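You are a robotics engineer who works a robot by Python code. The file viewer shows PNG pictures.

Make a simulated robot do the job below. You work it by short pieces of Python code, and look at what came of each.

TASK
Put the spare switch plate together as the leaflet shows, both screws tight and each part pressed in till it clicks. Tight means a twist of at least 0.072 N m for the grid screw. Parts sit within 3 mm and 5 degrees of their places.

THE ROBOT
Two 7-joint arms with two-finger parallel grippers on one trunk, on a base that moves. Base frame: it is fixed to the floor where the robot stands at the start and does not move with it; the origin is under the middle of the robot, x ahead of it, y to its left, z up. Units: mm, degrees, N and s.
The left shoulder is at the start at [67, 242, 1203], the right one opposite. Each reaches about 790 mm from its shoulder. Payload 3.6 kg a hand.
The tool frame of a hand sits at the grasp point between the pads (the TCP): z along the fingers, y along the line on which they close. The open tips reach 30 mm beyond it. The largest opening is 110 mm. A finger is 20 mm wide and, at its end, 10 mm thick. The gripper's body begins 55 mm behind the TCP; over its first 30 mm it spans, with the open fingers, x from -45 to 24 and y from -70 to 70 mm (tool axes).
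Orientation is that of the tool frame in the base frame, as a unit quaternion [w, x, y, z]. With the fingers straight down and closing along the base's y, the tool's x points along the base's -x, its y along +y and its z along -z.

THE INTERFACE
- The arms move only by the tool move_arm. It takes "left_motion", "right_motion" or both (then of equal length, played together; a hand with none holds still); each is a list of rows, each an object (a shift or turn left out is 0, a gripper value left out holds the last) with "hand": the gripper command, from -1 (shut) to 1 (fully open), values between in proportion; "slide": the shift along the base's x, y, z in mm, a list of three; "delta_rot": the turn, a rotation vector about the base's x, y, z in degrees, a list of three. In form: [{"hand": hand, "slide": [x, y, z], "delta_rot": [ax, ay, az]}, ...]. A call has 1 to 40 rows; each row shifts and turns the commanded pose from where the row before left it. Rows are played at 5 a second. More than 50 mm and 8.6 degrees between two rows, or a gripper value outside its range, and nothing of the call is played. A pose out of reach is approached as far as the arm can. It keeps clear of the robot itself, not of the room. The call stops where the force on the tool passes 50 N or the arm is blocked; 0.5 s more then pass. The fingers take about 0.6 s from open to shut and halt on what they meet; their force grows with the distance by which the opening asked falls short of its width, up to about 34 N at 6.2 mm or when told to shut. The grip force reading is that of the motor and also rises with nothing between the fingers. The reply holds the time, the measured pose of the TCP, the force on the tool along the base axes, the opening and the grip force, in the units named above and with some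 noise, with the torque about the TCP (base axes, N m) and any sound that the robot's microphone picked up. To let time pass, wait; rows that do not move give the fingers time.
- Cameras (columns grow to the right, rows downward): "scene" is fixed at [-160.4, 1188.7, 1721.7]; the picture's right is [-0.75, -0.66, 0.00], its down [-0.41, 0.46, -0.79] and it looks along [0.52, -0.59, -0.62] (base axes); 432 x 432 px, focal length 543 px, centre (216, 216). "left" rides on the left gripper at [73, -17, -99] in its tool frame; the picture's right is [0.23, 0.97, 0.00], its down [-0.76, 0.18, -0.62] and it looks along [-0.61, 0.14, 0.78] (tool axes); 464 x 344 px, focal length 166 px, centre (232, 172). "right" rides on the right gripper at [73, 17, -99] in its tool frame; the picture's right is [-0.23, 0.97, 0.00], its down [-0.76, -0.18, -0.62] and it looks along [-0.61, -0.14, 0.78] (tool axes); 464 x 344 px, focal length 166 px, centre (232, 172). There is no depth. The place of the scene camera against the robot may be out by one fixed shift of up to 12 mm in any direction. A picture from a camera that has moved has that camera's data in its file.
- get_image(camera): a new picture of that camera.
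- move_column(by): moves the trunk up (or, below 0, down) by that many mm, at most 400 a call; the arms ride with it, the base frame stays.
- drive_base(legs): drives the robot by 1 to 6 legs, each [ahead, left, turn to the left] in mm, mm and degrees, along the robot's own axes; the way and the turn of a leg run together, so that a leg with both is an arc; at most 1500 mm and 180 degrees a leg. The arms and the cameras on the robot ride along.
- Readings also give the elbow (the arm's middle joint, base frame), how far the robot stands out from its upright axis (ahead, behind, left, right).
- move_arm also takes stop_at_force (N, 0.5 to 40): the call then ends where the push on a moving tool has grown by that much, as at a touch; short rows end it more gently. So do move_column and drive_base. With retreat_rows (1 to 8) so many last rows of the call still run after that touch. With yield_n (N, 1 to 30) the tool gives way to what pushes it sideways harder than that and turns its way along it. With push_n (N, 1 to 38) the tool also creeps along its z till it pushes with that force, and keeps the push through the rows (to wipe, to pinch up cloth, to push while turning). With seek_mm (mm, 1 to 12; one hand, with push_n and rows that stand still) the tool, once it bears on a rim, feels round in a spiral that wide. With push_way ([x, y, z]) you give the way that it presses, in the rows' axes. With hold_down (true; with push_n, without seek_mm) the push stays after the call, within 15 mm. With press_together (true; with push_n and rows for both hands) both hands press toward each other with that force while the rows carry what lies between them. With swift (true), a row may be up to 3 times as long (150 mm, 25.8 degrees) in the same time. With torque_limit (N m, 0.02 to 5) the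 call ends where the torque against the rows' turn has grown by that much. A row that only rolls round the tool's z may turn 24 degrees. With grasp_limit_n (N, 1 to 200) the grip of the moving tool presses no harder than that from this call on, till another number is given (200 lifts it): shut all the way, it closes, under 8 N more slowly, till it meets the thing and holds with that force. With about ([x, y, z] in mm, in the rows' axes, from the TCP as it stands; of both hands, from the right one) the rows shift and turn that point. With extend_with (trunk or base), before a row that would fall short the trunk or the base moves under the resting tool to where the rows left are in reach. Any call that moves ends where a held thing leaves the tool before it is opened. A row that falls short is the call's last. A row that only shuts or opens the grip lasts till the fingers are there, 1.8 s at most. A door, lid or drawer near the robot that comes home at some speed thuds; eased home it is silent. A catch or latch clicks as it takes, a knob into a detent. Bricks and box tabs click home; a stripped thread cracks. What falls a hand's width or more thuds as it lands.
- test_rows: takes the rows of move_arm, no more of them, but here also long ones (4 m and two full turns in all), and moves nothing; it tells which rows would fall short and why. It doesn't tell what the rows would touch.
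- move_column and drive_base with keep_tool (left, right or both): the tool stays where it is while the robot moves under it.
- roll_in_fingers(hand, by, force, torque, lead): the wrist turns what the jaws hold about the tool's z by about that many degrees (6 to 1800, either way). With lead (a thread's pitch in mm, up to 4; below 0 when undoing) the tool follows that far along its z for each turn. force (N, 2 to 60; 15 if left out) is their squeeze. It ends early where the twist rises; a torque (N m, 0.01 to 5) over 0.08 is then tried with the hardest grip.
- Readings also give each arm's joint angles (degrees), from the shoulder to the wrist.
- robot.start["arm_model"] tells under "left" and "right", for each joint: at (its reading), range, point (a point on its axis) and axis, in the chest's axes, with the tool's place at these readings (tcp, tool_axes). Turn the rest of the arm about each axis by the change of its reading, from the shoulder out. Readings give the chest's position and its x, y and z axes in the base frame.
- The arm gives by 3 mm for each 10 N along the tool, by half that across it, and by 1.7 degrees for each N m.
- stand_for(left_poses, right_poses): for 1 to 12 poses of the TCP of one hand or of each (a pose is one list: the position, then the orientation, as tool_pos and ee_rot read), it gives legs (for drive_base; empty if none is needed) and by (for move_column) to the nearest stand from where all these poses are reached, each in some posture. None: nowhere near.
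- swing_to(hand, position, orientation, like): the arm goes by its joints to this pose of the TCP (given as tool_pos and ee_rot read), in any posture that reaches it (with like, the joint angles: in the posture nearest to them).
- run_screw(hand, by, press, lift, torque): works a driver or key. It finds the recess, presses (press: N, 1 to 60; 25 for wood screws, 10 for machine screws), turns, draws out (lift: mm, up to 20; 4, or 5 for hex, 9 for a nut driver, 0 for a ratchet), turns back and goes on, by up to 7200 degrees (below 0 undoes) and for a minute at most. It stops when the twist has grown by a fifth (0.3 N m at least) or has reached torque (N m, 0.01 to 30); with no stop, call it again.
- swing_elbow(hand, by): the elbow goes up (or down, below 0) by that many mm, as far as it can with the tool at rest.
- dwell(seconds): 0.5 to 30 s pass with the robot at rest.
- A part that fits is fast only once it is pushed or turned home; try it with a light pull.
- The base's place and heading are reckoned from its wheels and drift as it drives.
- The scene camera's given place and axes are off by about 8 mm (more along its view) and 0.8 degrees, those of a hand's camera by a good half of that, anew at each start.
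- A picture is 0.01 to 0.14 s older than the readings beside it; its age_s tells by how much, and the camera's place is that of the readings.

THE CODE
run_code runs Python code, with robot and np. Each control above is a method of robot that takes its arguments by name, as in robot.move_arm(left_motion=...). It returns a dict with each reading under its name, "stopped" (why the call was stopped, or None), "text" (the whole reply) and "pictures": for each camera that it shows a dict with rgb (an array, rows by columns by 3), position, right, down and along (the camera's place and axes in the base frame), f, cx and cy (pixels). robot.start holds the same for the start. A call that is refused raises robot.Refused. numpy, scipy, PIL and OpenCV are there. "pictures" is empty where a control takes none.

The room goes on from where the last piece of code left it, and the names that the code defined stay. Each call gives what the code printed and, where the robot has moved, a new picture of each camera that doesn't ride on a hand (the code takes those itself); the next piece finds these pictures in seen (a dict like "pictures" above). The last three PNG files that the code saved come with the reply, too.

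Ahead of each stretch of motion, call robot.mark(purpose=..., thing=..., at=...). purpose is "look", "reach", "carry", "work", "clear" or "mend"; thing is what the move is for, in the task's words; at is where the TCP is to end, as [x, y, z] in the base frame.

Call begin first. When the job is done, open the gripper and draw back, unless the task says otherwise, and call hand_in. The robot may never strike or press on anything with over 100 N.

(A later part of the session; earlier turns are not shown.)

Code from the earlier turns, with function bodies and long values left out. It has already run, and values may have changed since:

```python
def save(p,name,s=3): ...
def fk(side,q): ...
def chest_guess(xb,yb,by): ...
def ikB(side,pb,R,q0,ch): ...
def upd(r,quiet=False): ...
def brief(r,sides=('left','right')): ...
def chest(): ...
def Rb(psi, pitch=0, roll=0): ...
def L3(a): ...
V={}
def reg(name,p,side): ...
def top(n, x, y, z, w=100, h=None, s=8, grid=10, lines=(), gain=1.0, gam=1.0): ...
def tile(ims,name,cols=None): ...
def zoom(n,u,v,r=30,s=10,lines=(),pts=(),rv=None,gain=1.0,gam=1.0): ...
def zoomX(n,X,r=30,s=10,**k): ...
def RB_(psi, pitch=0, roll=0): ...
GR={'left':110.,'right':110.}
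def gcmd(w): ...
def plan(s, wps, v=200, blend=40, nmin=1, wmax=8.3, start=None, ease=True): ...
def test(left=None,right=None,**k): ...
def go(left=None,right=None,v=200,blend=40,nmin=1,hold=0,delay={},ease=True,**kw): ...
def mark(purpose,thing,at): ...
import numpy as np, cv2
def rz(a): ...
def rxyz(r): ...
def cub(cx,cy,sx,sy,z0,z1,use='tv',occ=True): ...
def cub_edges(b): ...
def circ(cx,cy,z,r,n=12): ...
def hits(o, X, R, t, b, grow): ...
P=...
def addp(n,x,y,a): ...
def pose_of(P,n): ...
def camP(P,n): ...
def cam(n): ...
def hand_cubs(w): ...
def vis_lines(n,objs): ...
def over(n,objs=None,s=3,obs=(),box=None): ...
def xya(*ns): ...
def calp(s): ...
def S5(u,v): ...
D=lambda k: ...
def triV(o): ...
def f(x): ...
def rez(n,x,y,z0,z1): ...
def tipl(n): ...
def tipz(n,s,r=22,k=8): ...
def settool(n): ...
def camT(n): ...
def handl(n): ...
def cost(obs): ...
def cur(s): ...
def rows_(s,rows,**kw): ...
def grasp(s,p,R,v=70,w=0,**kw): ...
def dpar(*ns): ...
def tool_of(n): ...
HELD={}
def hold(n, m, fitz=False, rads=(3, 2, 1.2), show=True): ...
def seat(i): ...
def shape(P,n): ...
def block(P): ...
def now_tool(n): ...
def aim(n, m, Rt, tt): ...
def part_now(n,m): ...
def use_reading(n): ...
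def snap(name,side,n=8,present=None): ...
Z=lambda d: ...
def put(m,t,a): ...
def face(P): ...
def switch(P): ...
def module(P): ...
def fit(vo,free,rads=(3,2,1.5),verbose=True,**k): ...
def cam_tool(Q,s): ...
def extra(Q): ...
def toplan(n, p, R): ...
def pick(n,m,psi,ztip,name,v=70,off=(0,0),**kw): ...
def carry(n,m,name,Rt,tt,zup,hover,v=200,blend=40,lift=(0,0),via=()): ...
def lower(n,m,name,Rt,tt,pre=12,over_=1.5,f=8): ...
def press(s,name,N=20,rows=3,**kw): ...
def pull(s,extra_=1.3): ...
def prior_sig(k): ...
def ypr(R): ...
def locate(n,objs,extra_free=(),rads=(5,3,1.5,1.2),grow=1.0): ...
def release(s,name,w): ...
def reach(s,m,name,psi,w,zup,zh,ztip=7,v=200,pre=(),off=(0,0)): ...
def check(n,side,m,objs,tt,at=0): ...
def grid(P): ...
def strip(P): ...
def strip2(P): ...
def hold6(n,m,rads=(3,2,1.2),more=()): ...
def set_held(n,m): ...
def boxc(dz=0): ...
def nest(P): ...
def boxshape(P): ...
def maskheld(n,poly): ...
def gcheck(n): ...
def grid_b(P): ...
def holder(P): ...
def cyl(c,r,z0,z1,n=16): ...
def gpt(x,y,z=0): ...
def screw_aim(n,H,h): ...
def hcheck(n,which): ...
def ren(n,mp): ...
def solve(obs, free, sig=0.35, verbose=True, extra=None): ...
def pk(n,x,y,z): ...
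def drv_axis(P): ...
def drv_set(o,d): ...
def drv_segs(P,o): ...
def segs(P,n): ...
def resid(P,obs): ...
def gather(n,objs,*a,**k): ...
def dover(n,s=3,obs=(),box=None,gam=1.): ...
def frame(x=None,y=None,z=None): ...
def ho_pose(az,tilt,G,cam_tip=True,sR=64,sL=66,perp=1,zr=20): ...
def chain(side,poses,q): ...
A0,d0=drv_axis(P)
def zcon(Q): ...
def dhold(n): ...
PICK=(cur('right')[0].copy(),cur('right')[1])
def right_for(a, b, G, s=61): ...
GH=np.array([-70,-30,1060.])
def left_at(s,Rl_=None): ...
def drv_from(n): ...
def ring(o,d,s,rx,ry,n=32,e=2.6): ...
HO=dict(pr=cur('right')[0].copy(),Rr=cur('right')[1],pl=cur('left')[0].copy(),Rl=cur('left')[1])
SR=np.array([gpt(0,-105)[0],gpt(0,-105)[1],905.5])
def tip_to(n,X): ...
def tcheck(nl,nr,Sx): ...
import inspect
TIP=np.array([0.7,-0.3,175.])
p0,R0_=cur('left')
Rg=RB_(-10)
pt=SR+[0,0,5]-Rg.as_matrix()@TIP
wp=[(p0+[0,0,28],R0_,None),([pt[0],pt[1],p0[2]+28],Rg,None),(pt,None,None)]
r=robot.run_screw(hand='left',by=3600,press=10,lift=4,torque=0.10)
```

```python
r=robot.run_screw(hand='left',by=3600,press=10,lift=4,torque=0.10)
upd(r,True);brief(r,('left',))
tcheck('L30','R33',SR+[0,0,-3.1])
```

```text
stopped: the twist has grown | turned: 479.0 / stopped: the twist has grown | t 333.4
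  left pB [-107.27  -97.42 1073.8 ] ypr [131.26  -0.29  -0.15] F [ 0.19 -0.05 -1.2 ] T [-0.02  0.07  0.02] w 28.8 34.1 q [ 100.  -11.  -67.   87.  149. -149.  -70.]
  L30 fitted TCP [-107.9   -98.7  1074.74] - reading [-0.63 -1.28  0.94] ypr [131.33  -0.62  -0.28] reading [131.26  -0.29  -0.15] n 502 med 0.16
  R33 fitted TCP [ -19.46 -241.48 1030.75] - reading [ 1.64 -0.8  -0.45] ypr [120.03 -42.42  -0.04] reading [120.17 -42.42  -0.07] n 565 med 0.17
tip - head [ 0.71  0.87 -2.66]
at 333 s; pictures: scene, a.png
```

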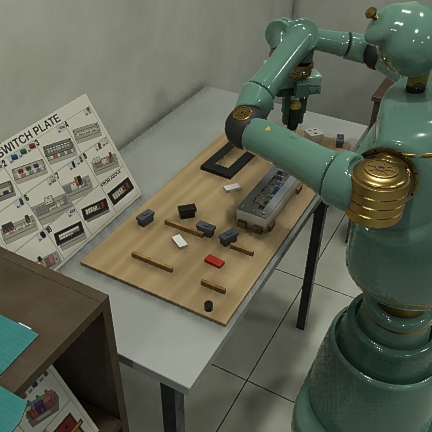

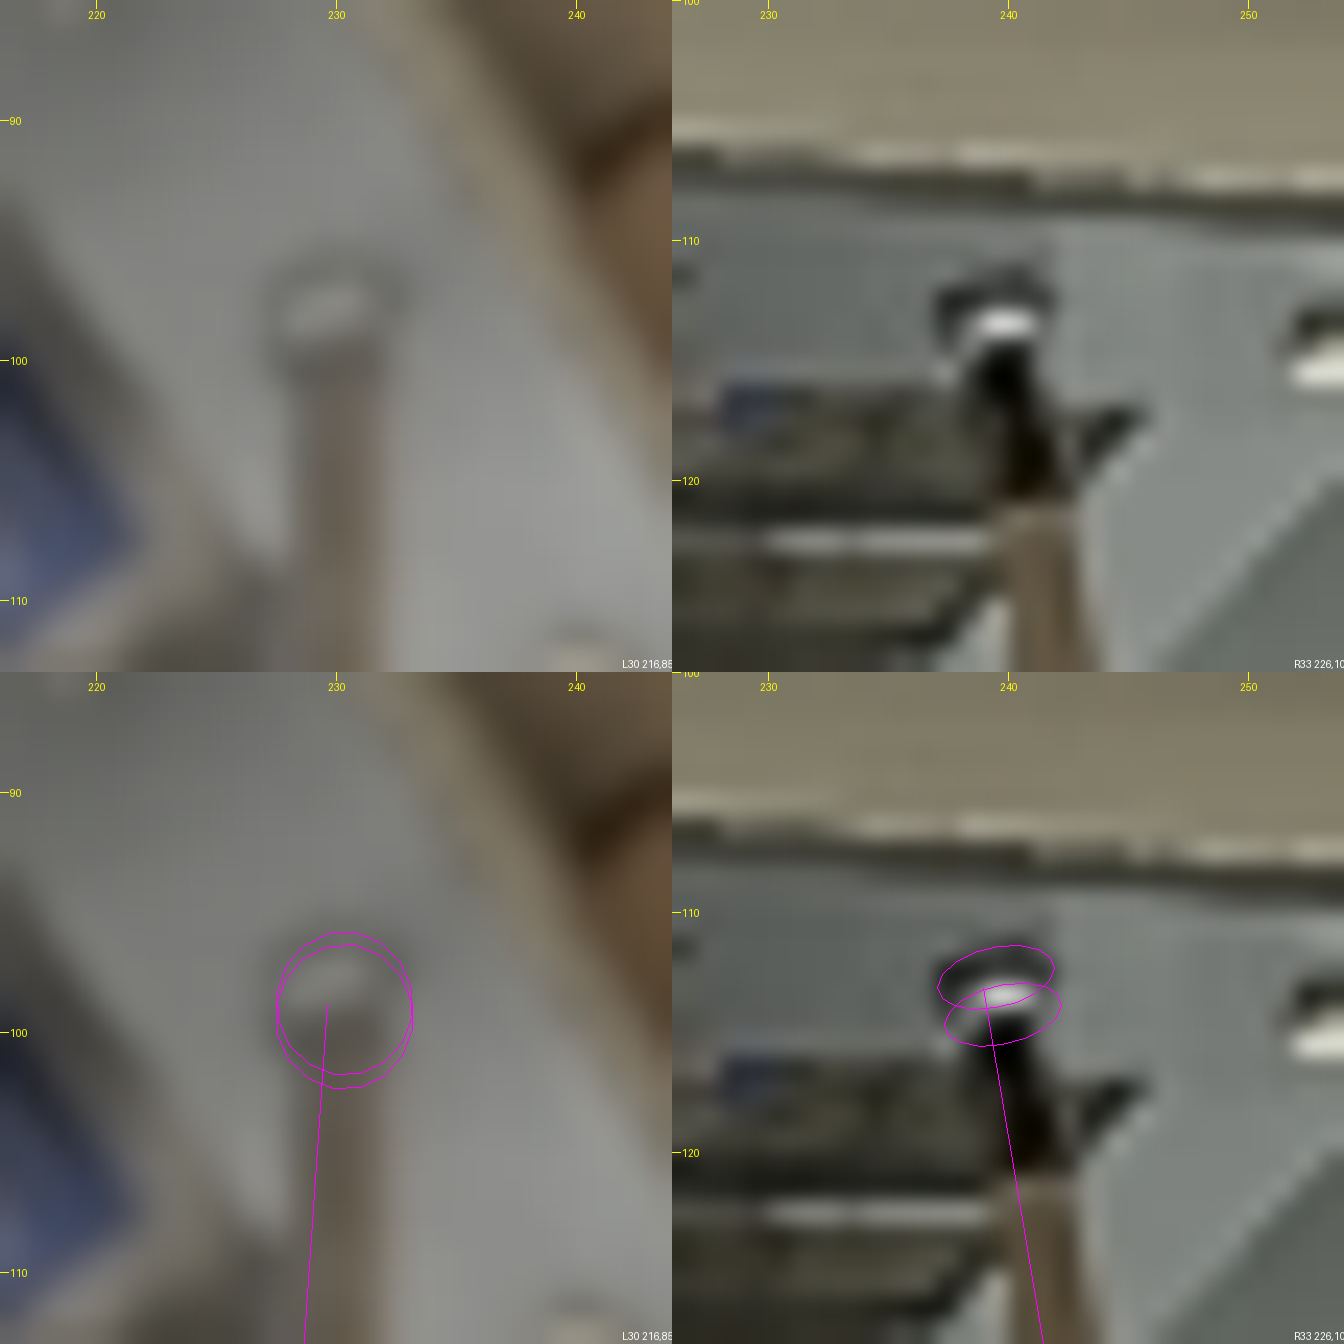

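```python
_,_,_,_,a,b=ho_pose(-60,45,GH,True,perp=-1)
print(a,b)
p0,R0_=cur('left')
wl=[(p0+[0,0,28],R0_,None),(HO['pl'],HO['Rl'],None)]
wr=[(HO['pr']-45*b,HO['Rr'],47)]
test(left=wl);test(right=wr)
nl=len(plan('left',wl,v=150,blend=12)[0]);nr=len(plan('right',wr,v=150)[0]);print(nl,nr)
mark('carry','screwdriver',HO['pl'])
r=go(left=wl,right=wr,v=150,blend=12,delay={'right':nl-nr+2},hold=1)
snap('R34','right',10);snap('L31','left',10)
tile([zoom('R34',232,172,232,2,rv=172),zoom('L31',232,172,232,2,rv=172)],'a.png',2)
```

```text
[ 0.35 -0.61 -0.71] [-0.35  0.61 -0.71]
[14] every row is in reach
[7] every row is in reach
14 8
stopped: None | left joints allow a turn about the tool's z of: [150.0, -190.0] / right joints allow a turn about the tool's z of: [80.0, -260.0] | t 337.0
  left pB [ -78.45  -11.93 1081.3 ] ypr [-150.34   -0.14   44.48] F [ 0.49 -0.11 -1.2 ] T [-0.01  0.02 -0.03] w 28.8 33.8 q [  80.   22.  -55.  130.   97. -106.  -21.]
  right pB [ -44.54  -68.28 1108.1 ] ypr [120.59 -41.94  -0.31] F [ 0.76 -0.28  0.8 ] T [-0.01 -0.02  0.04] w 47.0 0.0 q [ 95.  36. -64.  98. -91. 109.  92.]
at 337 s; pictures: scene, a.png
```

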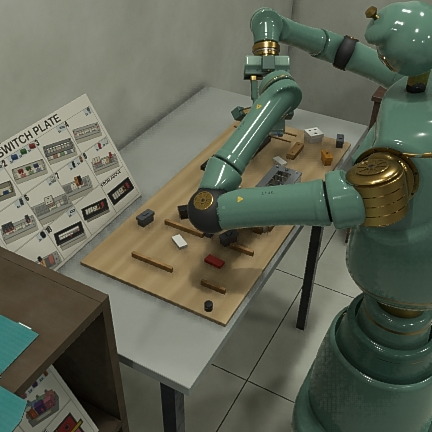

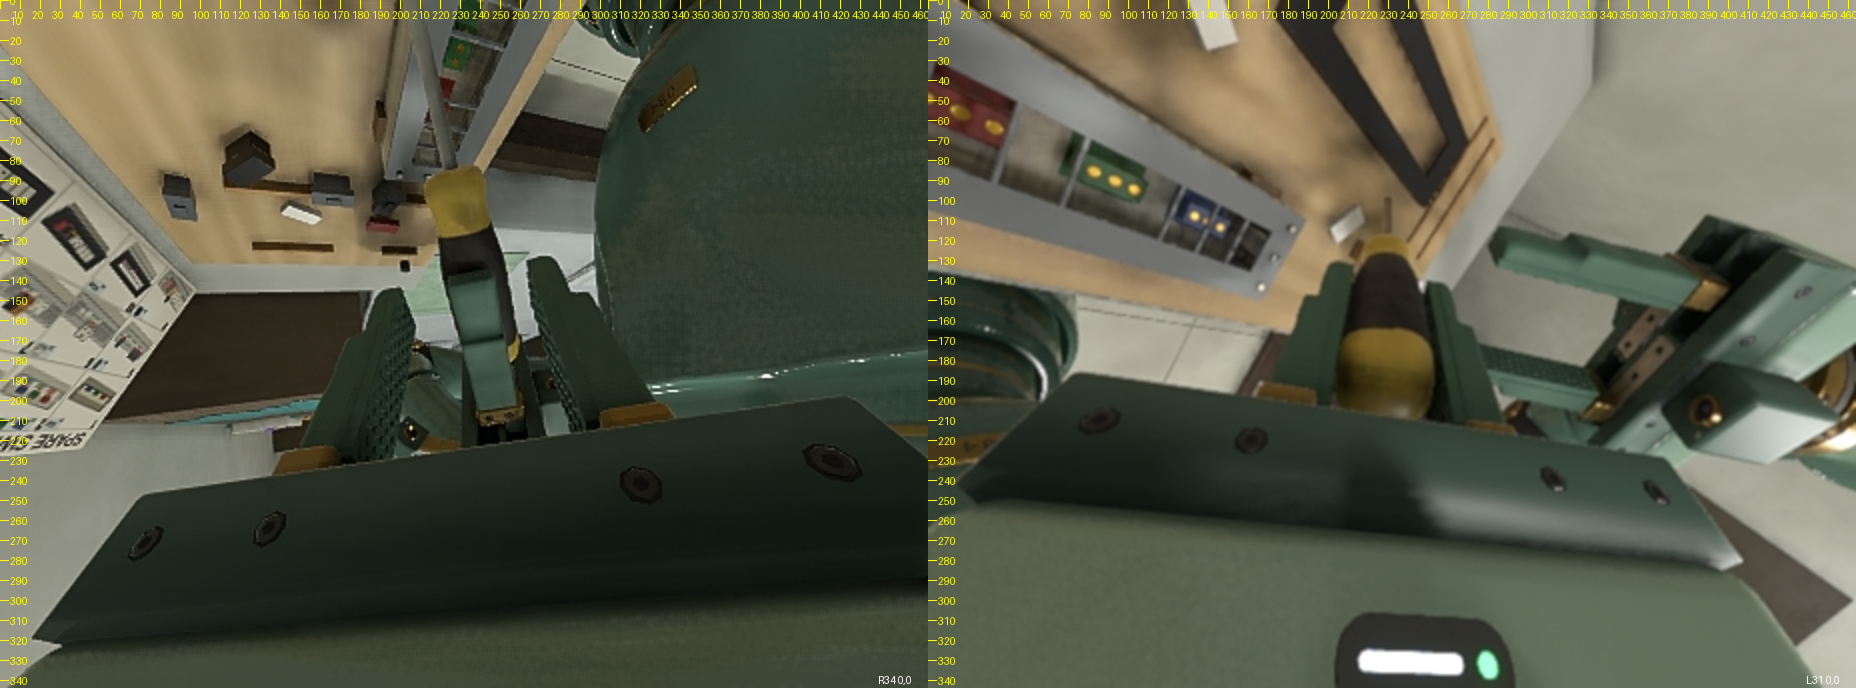

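```python
pl,Rl=cur('left');dd=Rl.apply([0,0,1.]);o=pl+Rl.apply([0,0,-32.])
drv_set(o,dd)
tile([dover('R34',5,box=(235,110,80,110)),dover('L31',5,box=(235,140,80,110))],'a.png',2)
pr,Rr=cur('right');print('axis in right tool',Rr.inv().apply(o-pr),Rr.inv().apply(dd))
```

```text
axis in right tool [-62.94   0.43  61.89] [1.   0.01 0.06]
at 337 s; pictures: a.png
```

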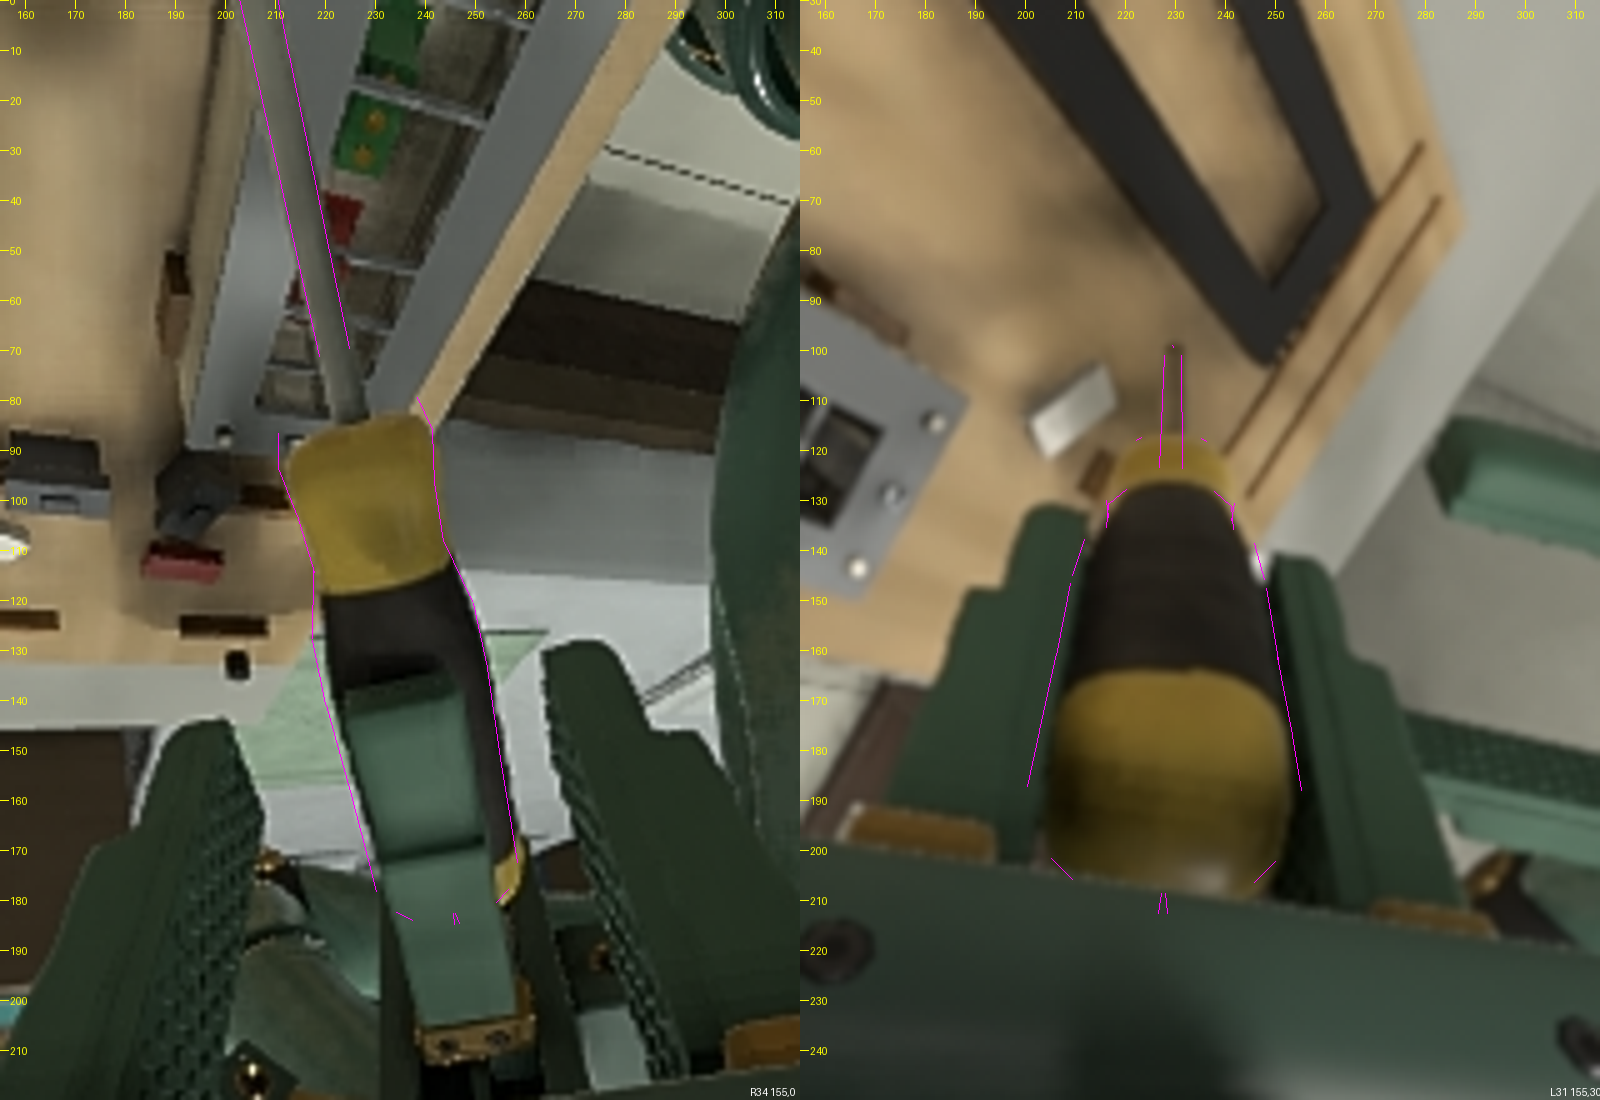

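```python
pr,Rr=cur('right');tg=pr+Rr.apply([-1.9,0.9,42.6])
mark('reach','screwdriver',tg)
r=grasp('right',tg,Rr,v=80);brief(r,('left',))
```

```text
stopped: None | right joints allow a turn about the tool's z of: [70.0, -270.0] | t 339.3
  right pB [ -61.12  -43.79 1077.5 ] ypr [121.54 -42.05  -0.35] F [-3.79 -3.94  1.  ] T [-0.03  0.04  0.2 ] w 31.6 33.8 q [ 92.  34. -64. 102. -92. 104.  97.]
  cur [ -61.12  -43.79 1077.5 ]
stopped: None | right joints allow a turn about the tool's z of: [70.0, -270.0] | t 339.3
  left pB [ -78.18  -11.68 1081.7 ] ypr [-149.87    0.33   44.49] F [ 3.62  4.09 -2.  ] T [ 0.1  -0.06  0.02] w 28.8 34.1 q [  83.   22.  -55.  130.   98. -106.  -19.]
at 339 s; pictures: scene
```

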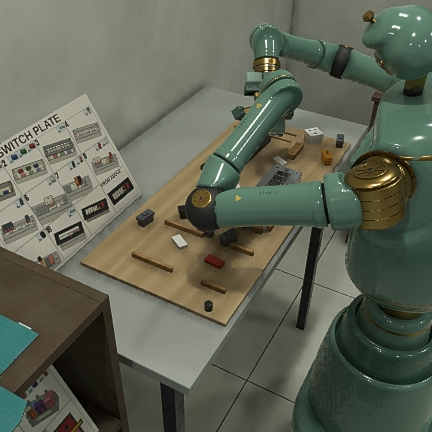

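```python
pl,Rl=cur('left');pr,Rr=cur('right')
t=pose_of(P,'swC')[1];psi=P['swC.a']
wl=[(pl-75*a,Rl,None),([t[0],t[1],1010],RB_(psi),56),([t[0],t[1],932],None,None)]
wr=[([PICK[0][0],PICK[0][1],990],PICK[1],None),(PICK[0]+[0,0,22],None,None)]
test(left=wl);test(right=wr)
mark('clear','screwdriver',pl-75*a)
r=rows_('left',[{'hand':gcmd(45)}]);GR['left']=45.
mark('carry','screwdriver',PICK[0])
pl,Rl=cur('left')
r=go(left=wl,right=wr,v=200,blend=25,delay={'right':3},hold=1)
snap('R35','right',10);snap('L32','left',10)
tile([zoom('R35',232,172,232,2,rv=172),zoom('L32',232,172,232,2,rv=172)],'a.png',2)
```

```text
[22] every row is in reach
[13] every row is in reach
stopped: None | left joints allow a turn about the tool's z of: [150.0, -190.0] | t 340.9
  left pB [ -76.14  -10.41 1081.8 ] ypr [-149.97    0.47   44.27] F [ 0.25 -0.68 -0.4 ] T [ 0.01  0.02 -0.01] w 44.9 0.0 q [  83.   22.  -55.  130.   99. -106.  -20.]
  cur [ -76.14  -10.41 1081.8 ]
stopped: None | left joints allow a turn about the tool's z of: [290.0, -90.0] / right joints allow a turn about the tool's z of: [190.0, -180.0] | t 345.9
  left pB [-87.1  195.32 933.5 ] ypr [-22.62  -0.1    0.24] F [-0.11 -0.49 -0.2 ] T [-0.   -0.01  0.03] w 56.9 0.0 q [ 103.   49.  -95.  128.  121. -104.   89.]
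  right pB [  17.88 -345.85  909.1 ] ypr [-179.77    0.15   -0.33] F [0.31 0.44 0.3 ] T [0.03 0.03 0.03] w 31.5 34.0 q [  99.   62.  -95.   98. -123.  101.    5.]
at 346 s; pictures: scene, a.png
```

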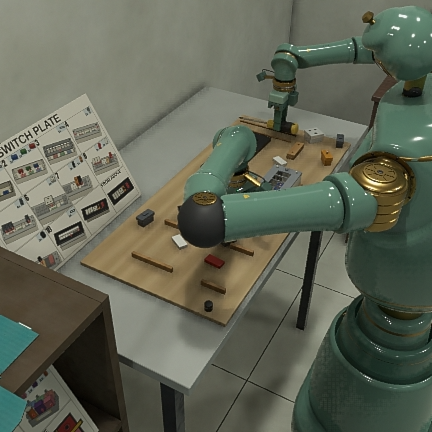

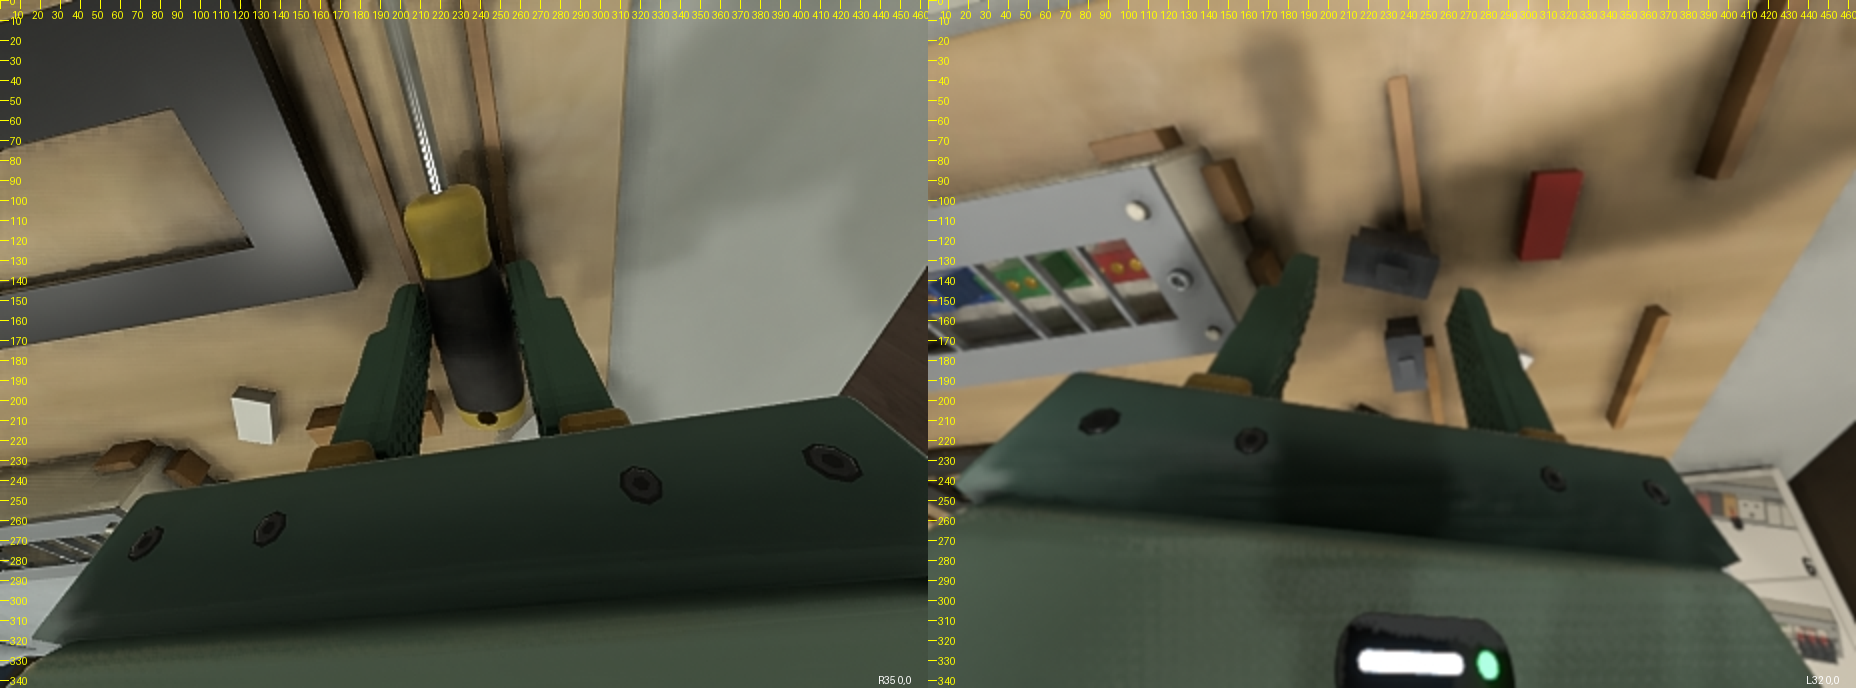

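```python
locate('R35',['face','rk3','board','ho'])
tp,tR=tool_of('R35');o,d=HELD['drv','right'];drv_set(tp+tR@o,tR@d)
V['R35']['grow']=1.
obs=fit({'R35':['drv']},['drv.x','drv.y','drv.z','drv.u','drv.v'],rads=(5,3,2))
oo,dd=drv_axis(P);print('driver',oo,dd,'orig',A0,d0,'in tool',tR.T@(oo-tp),tR.T@dd)
o2=locate('L32',['grid','swC','swB','rkR','st4','st2','st1','board'])
tile([dover('R35',4,box=(232,115,100,115)),over('L32',['grid','swC','swB','rkR','st4','st2','st1','board'],s=5,box=(220,130,130,92))],'a.png',2)
```

```text
R35 fitted TCP [  19.27 -346.75  909.32] - reading [ 1.39 -0.9   0.22] ypr [179.99  -0.03  -0.22] reading [-179.77    0.15   -0.33] n 364 med 0.19
drv.x=-43.37(0.60) drv.y=-345.24(0.58) drv.z=883.22(2.61) drv.u=5.00(1.71) drv.v=-0.49(0.14)
  med|r| {'R35': (130, 0.3)}
driver [ -43.37 -345.24  883.22] [ 1.   -0.02  0.04] orig [ -41.64 -343.6   867.59] [ 1.   -0.01 -0.05] in tool [-62.63  -1.4   26.14] [ 1.    0.02 -0.04]
  L32 fitted TCP [-88.39 195.52 933.55] - reading [-1.29  0.2   0.05] ypr [-22.65  -0.39   0.38] reading [-22.62  -0.1    0.24] n 891 med 0.16
at 346 s; pictures: none, as the robot has not moved
```

```python
i1=dover('R35',4,box=(232,115,100,115))
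tp,tR=tool_of('R35');o,d=HELD['drv','right'];drv_set(tp+tR@o,tR@d)
i2=dover('R35',4,box=(232,115,100,115))
tile([i1,i2],'a.png',2)
save(over('L32',['grid','swC','swB','rkR','st4','st2','st1','board'],s=5,box=(220,130,130,92)),'b.png')
```

```text
Traceback (most recent call last):
  File "code99", line 5, in <module>
    save(over('L32',['grid','swC','swB','rkR','st4','st2','st1','board'],s=5,box=(220,130,130,92)),'b.png')
    ~~~~^^^^^^^^^^^^^^^^^^^^^^^^^^^^^^^^^^^^^^^^^^^^^^^^^^^^^^^^^^^^^^^^^^^^^^^^^^^^^^^^^^^^^^^^^^^^^^^^^^^
  File "code1", line 6, in save
    im=Image.fromarray(p['rgb']); im=im.resize((im.width*s,im.height*s),Image.LANCZOS); im.save(name)
                       ~^^^^^^^
TypeError: 'Image' object is not subscriptable
at 346 s; pictures: a.png
```

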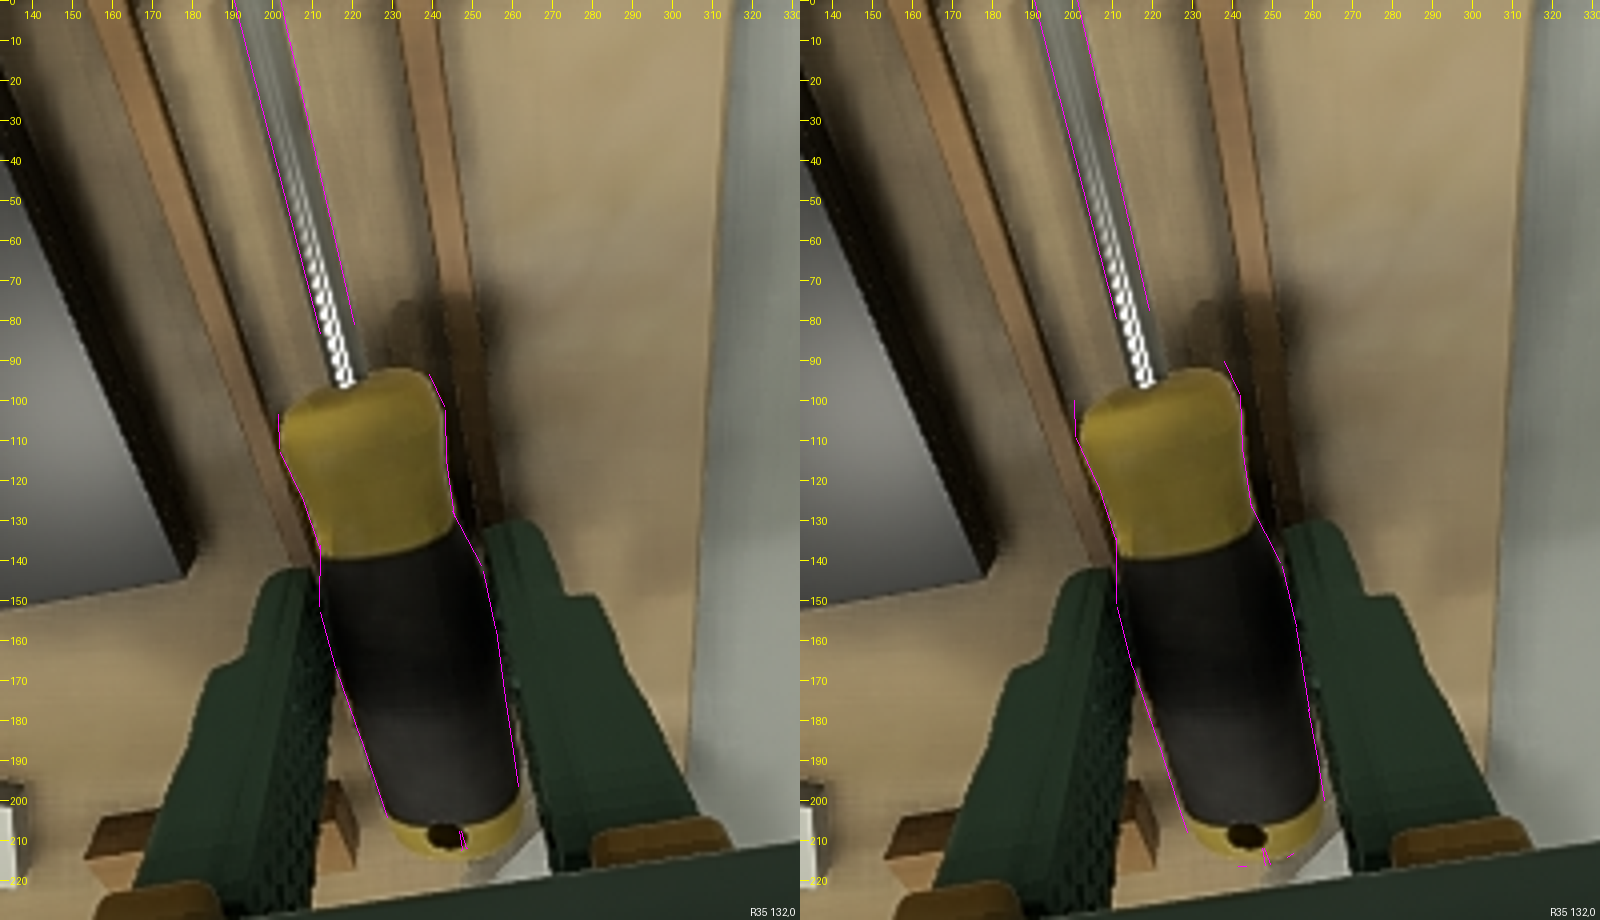

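```python
mark('carry','screwdriver',PICK[0])
r=go(right=[(PICK[0]+[0,0,8],PICK[1]),(PICK[0]+[0,0,-2],None)],v=25,blend=3,stop_at_force=4)
over('L32',['grid','swC','swB','rkR','st4','st2','st1','board'],s=5,box=(220,130,130,92)).save('b.png')
```

```text
stopped: stopped in row 7 (right hand): the force on the tool changed by as much as was asked; the commanded pose now lies on the row's line, as far along as the tool got | right joints allow a turn about the tool's z of: [190.0, -180.0] / stopped in row 7 (right hand): the force on the tool changed by as much as was asked; the commanded pose now lies on the row's line, as far along as the tool got | t 347.8
  right pB [  20.2  -343.83  889.2 ] ypr [-179.77    0.42    0.39] F [-0.94 -0.09 -0.1 ] T [ 0.04  0.02 -0.03] w 31.5 34.4 q [  97.   61.  -95.   97. -124.   98.    6.]
at 348 s; pictures: scene, b.png
```

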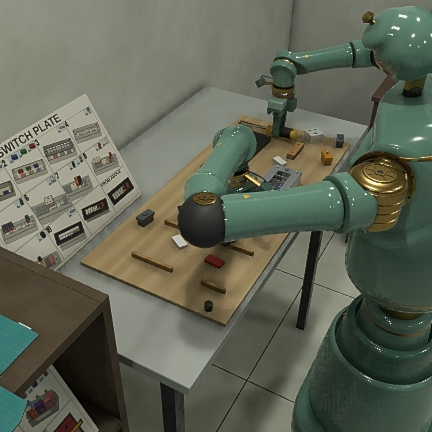

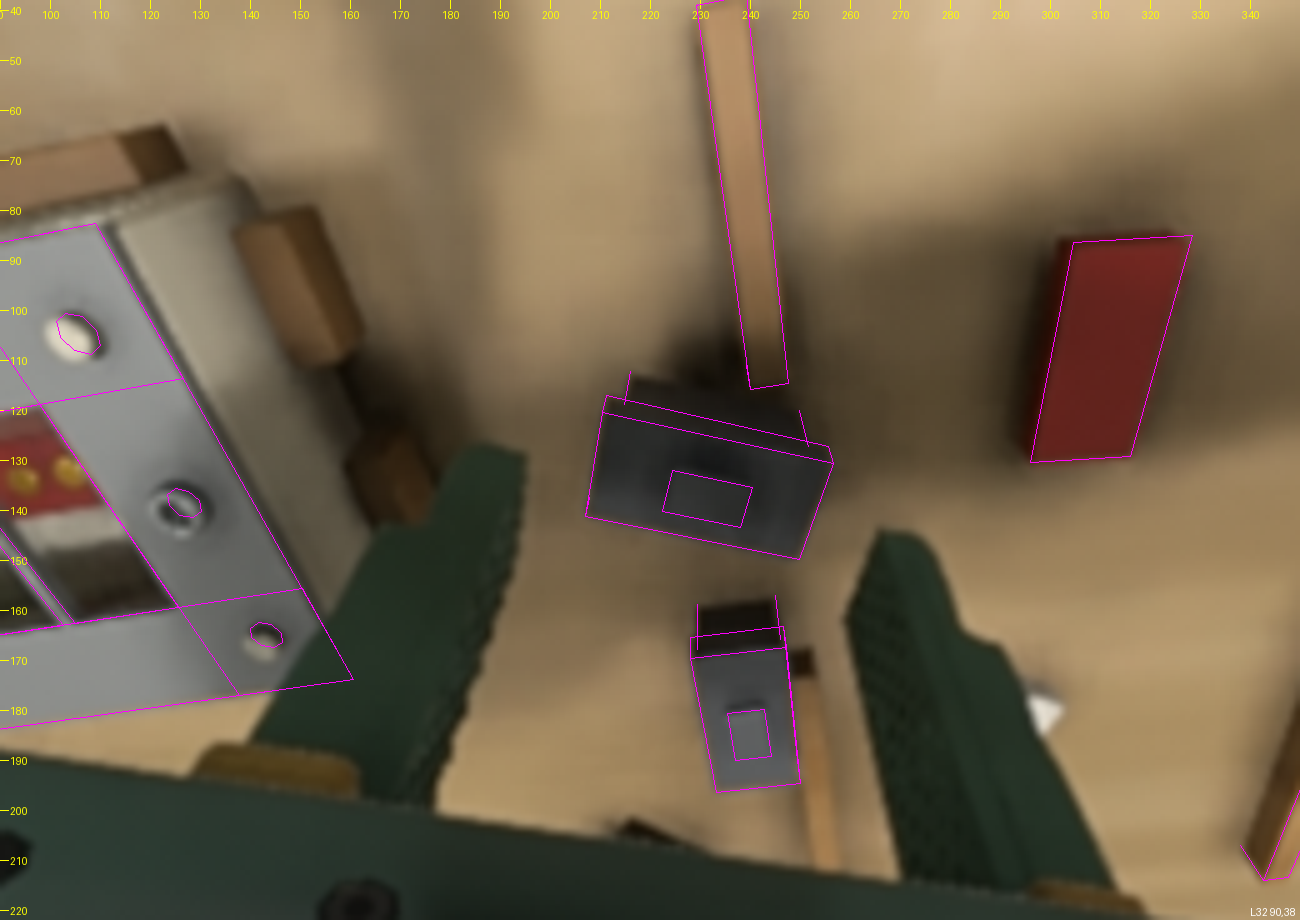

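```python
release('right','screwdriver',46)
wp=reach('right','swD','switch module',P['swD.a']-180,56,965,932,ztip=22)
r=go(right=wp,v=200,blend=25,hold=1)
snap('R36','right',10)
o=locate('R36',['swD','dim','board','ho','rk3'])
o=fit({'R36':['swD']},xya('swD'),rads=(3,2,1.2))
o2=fit({'L32':['swC']},xya('swC'),rads=(3,2,1.2))
over('R36',['swD','dim','board','ho','rk3'],s=4,box=(232,140,200,140)).save('a.png')
```

```text
stopped: None | right joints allow a turn about the tool's z of: [190.0, -180.0] | t 348.4
  right pB [  21.42 -344.31  889.5 ] ypr [-179.77    0.31    0.27] F [-0.55  0.74  0.3 ] T [-0.01 -0.01  0.03] w 46.8 0.1 q [  97.   61.  -95.   97. -123.   98.    6.]
  cur [  21.42 -344.31  889.5 ]
[9] every row is in reach
stopped: None | right joints allow a turn about the tool's z of: [180.0, -160.0] | t 350.6
  right pB [-170.44 -380.78  931.6 ] ypr [-164.61    0.08   -0.33] F [-0.07 -0.29 -0.1 ] T [-0.02 -0.01  0.02] w 55.8 0.0 q [ 103.   96.  -96.  136. -126.  106.   -9.]
  R36 fitted TCP [-170.71 -380.32  931.57] - reading [-0.27  0.46 -0.03] ypr [-164.68    0.16   -0.27] reading [-164.61    0.08   -0.33] n 291 med 0.16
swD.x=-169.33(0.09) swD.y=-381.00(0.10) swD.a=16.14(0.40)
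  med|r| {'R36': (159, 0.13)}
swC.x=-84.60(0.14) swC.y=197.51(0.12) swC.a=-23.07(0.58)
  med|r| {'L32': (109, 0.11)}
at 351 s; pictures: scene, a.png
```

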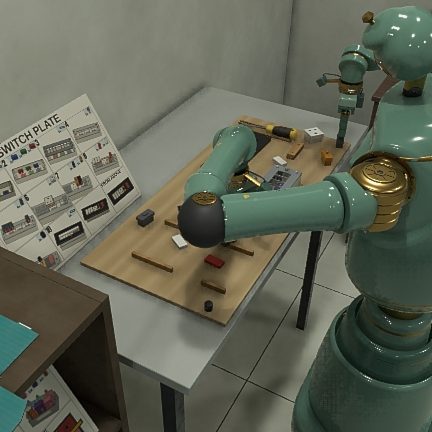

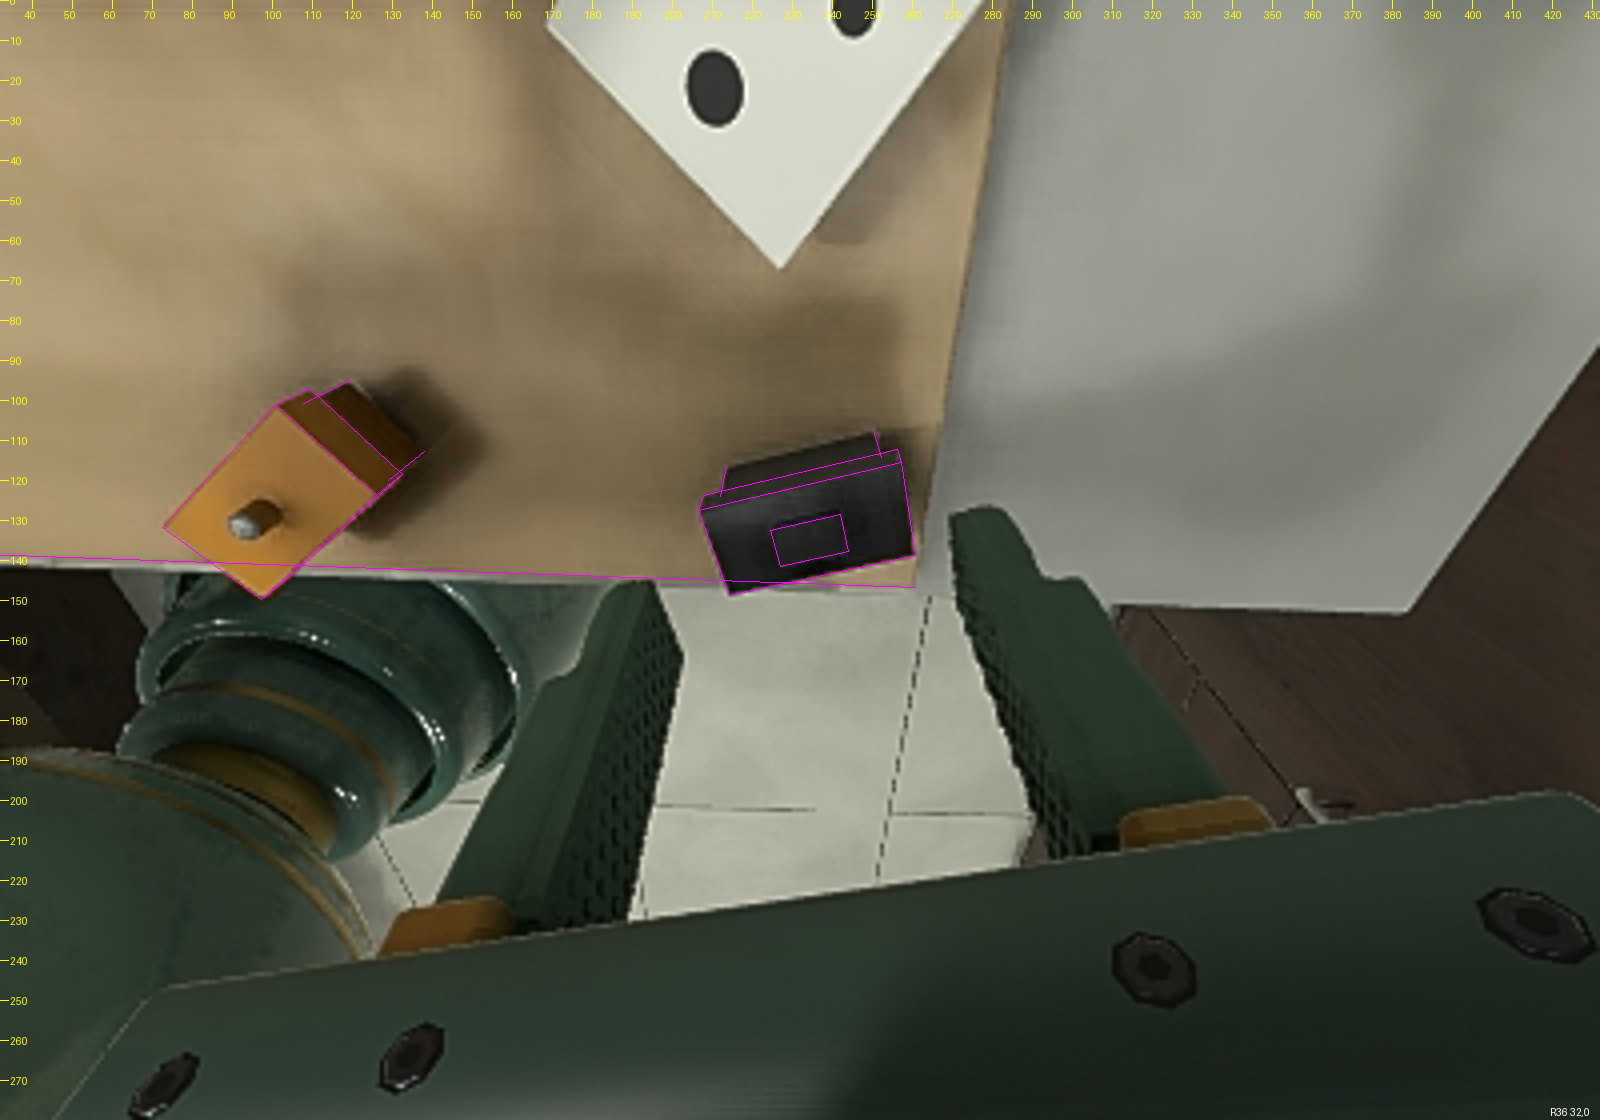

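```python
src=inspect.getsource(shape) if 'shape' in globals() else ''
print(src[:3000])
c=lambda m:pose_of(P,m)[1]+[0,0,18]
tile([zoomX('R36',c('dim'),36,10,gam=.6),zoomX('R36',c('swD'),36,10,gam=.45),zoomX('L32',c('swB'),24,15,gam=.45),zoomX('L32',c('swC'),36,10,gam=.45)],'a.png',2)
```

```text
at 351 s; pictures: a.png
```

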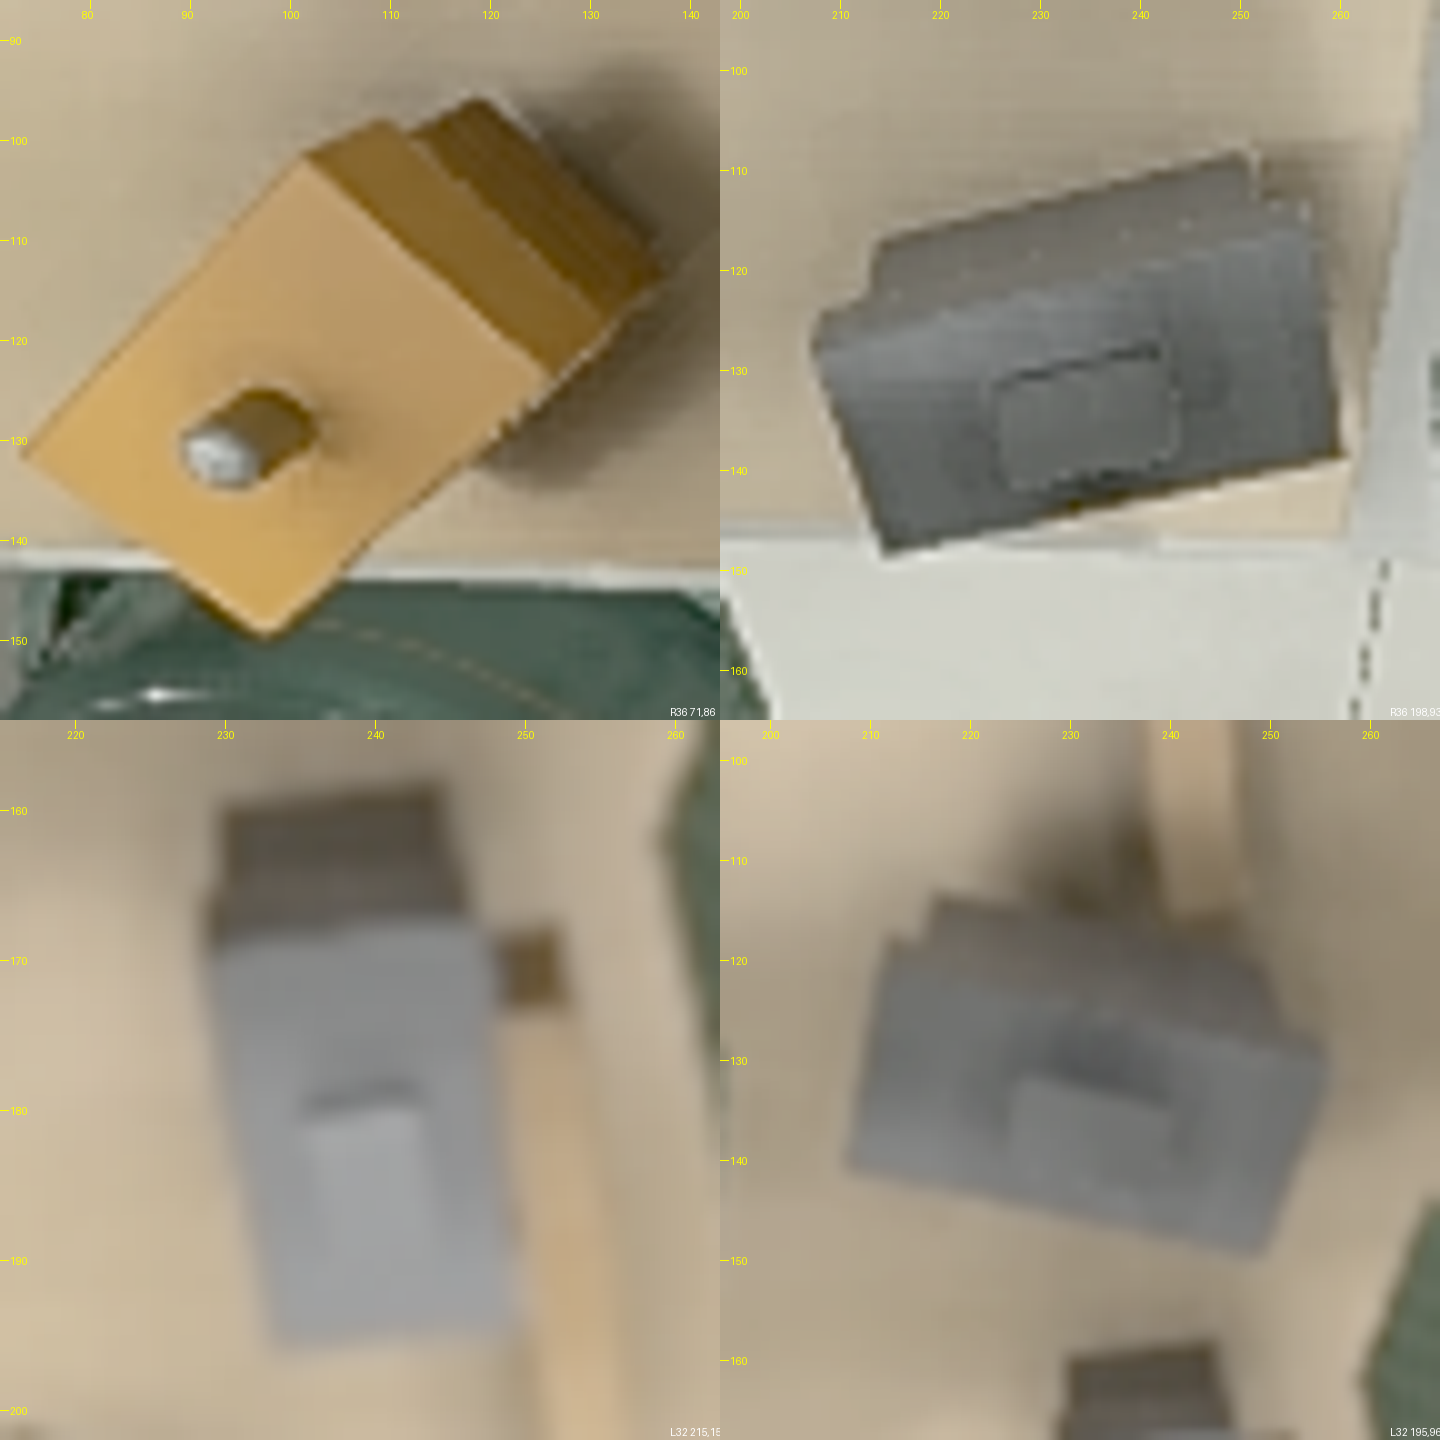

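```python
ZG=P['zb']+P['grid.z'];FB=P['mH']-P['mF']
def slot(i):
    y={1:3.5,2:2.5,3:1.5,4:0,5:-1.5,6:-2.5,7:-3.5}[i]*P['gP'];t=gpt(0,y);t[2]=ZG-FB;return t
print(gpt(0,0),[slot(i) for i in range(1,8)])
r=pick('L32','swC',P['swC.a'],22,'switch module')
snap('L33','left',10)
locate('L33',['grid','swB','rkR','st4','st2','st1','board'])
o=hold('L33','swC')
over('L33',['grid','swC','swB','rkR','st4'],s=7,box=(230,135,90,70)).save('a.png')
```

```text
[-108.36    7.07  899.43] [array([-108.24,   88.94,  880.71]), array([-108.27,   65.55,  880.71]), array([-108.31,   42.16,  880.71]), array([-108.36,    7.07,  880.71]), array([-108.42,  -28.02,  880.71]), array([-108.45,  -51.41,  880.71]), array([-108.49,  -74.8 ,  880.71])]
target [-83.3  197.31 902.18]
stopped: None | left joints allow a turn about the tool's z of: [290.0, -90.0] | t 352.7
  left pB [-85.32 196.76 901.1 ] ypr [-23.08   0.32  -0.26] F [-1.64 -0.44  1.2 ] T [-0.01 -0.02 -0.03] w 43.7 34.1 q [  98.   49.  -96.  126.  115. -102.   86.]
  cur [-85.32 196.76 901.1 ]
  L33 fitted TCP [-84.68 197.21 901.08] - reading [ 0.64  0.46 -0.02] ypr [-23.17   0.14  -0.07] reading [-23.08   0.32  -0.26] n 628 med 0.19
swC.x=-85.07(0.12) swC.y=197.75(0.19) swC.a=-23.17(0.49)
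  med|r| {'L33': (116, 0.16)}
in hand [ 0.44  0.4  50.85] yaw 179.99580977879515
at 353 s; pictures: scene, a.png
```

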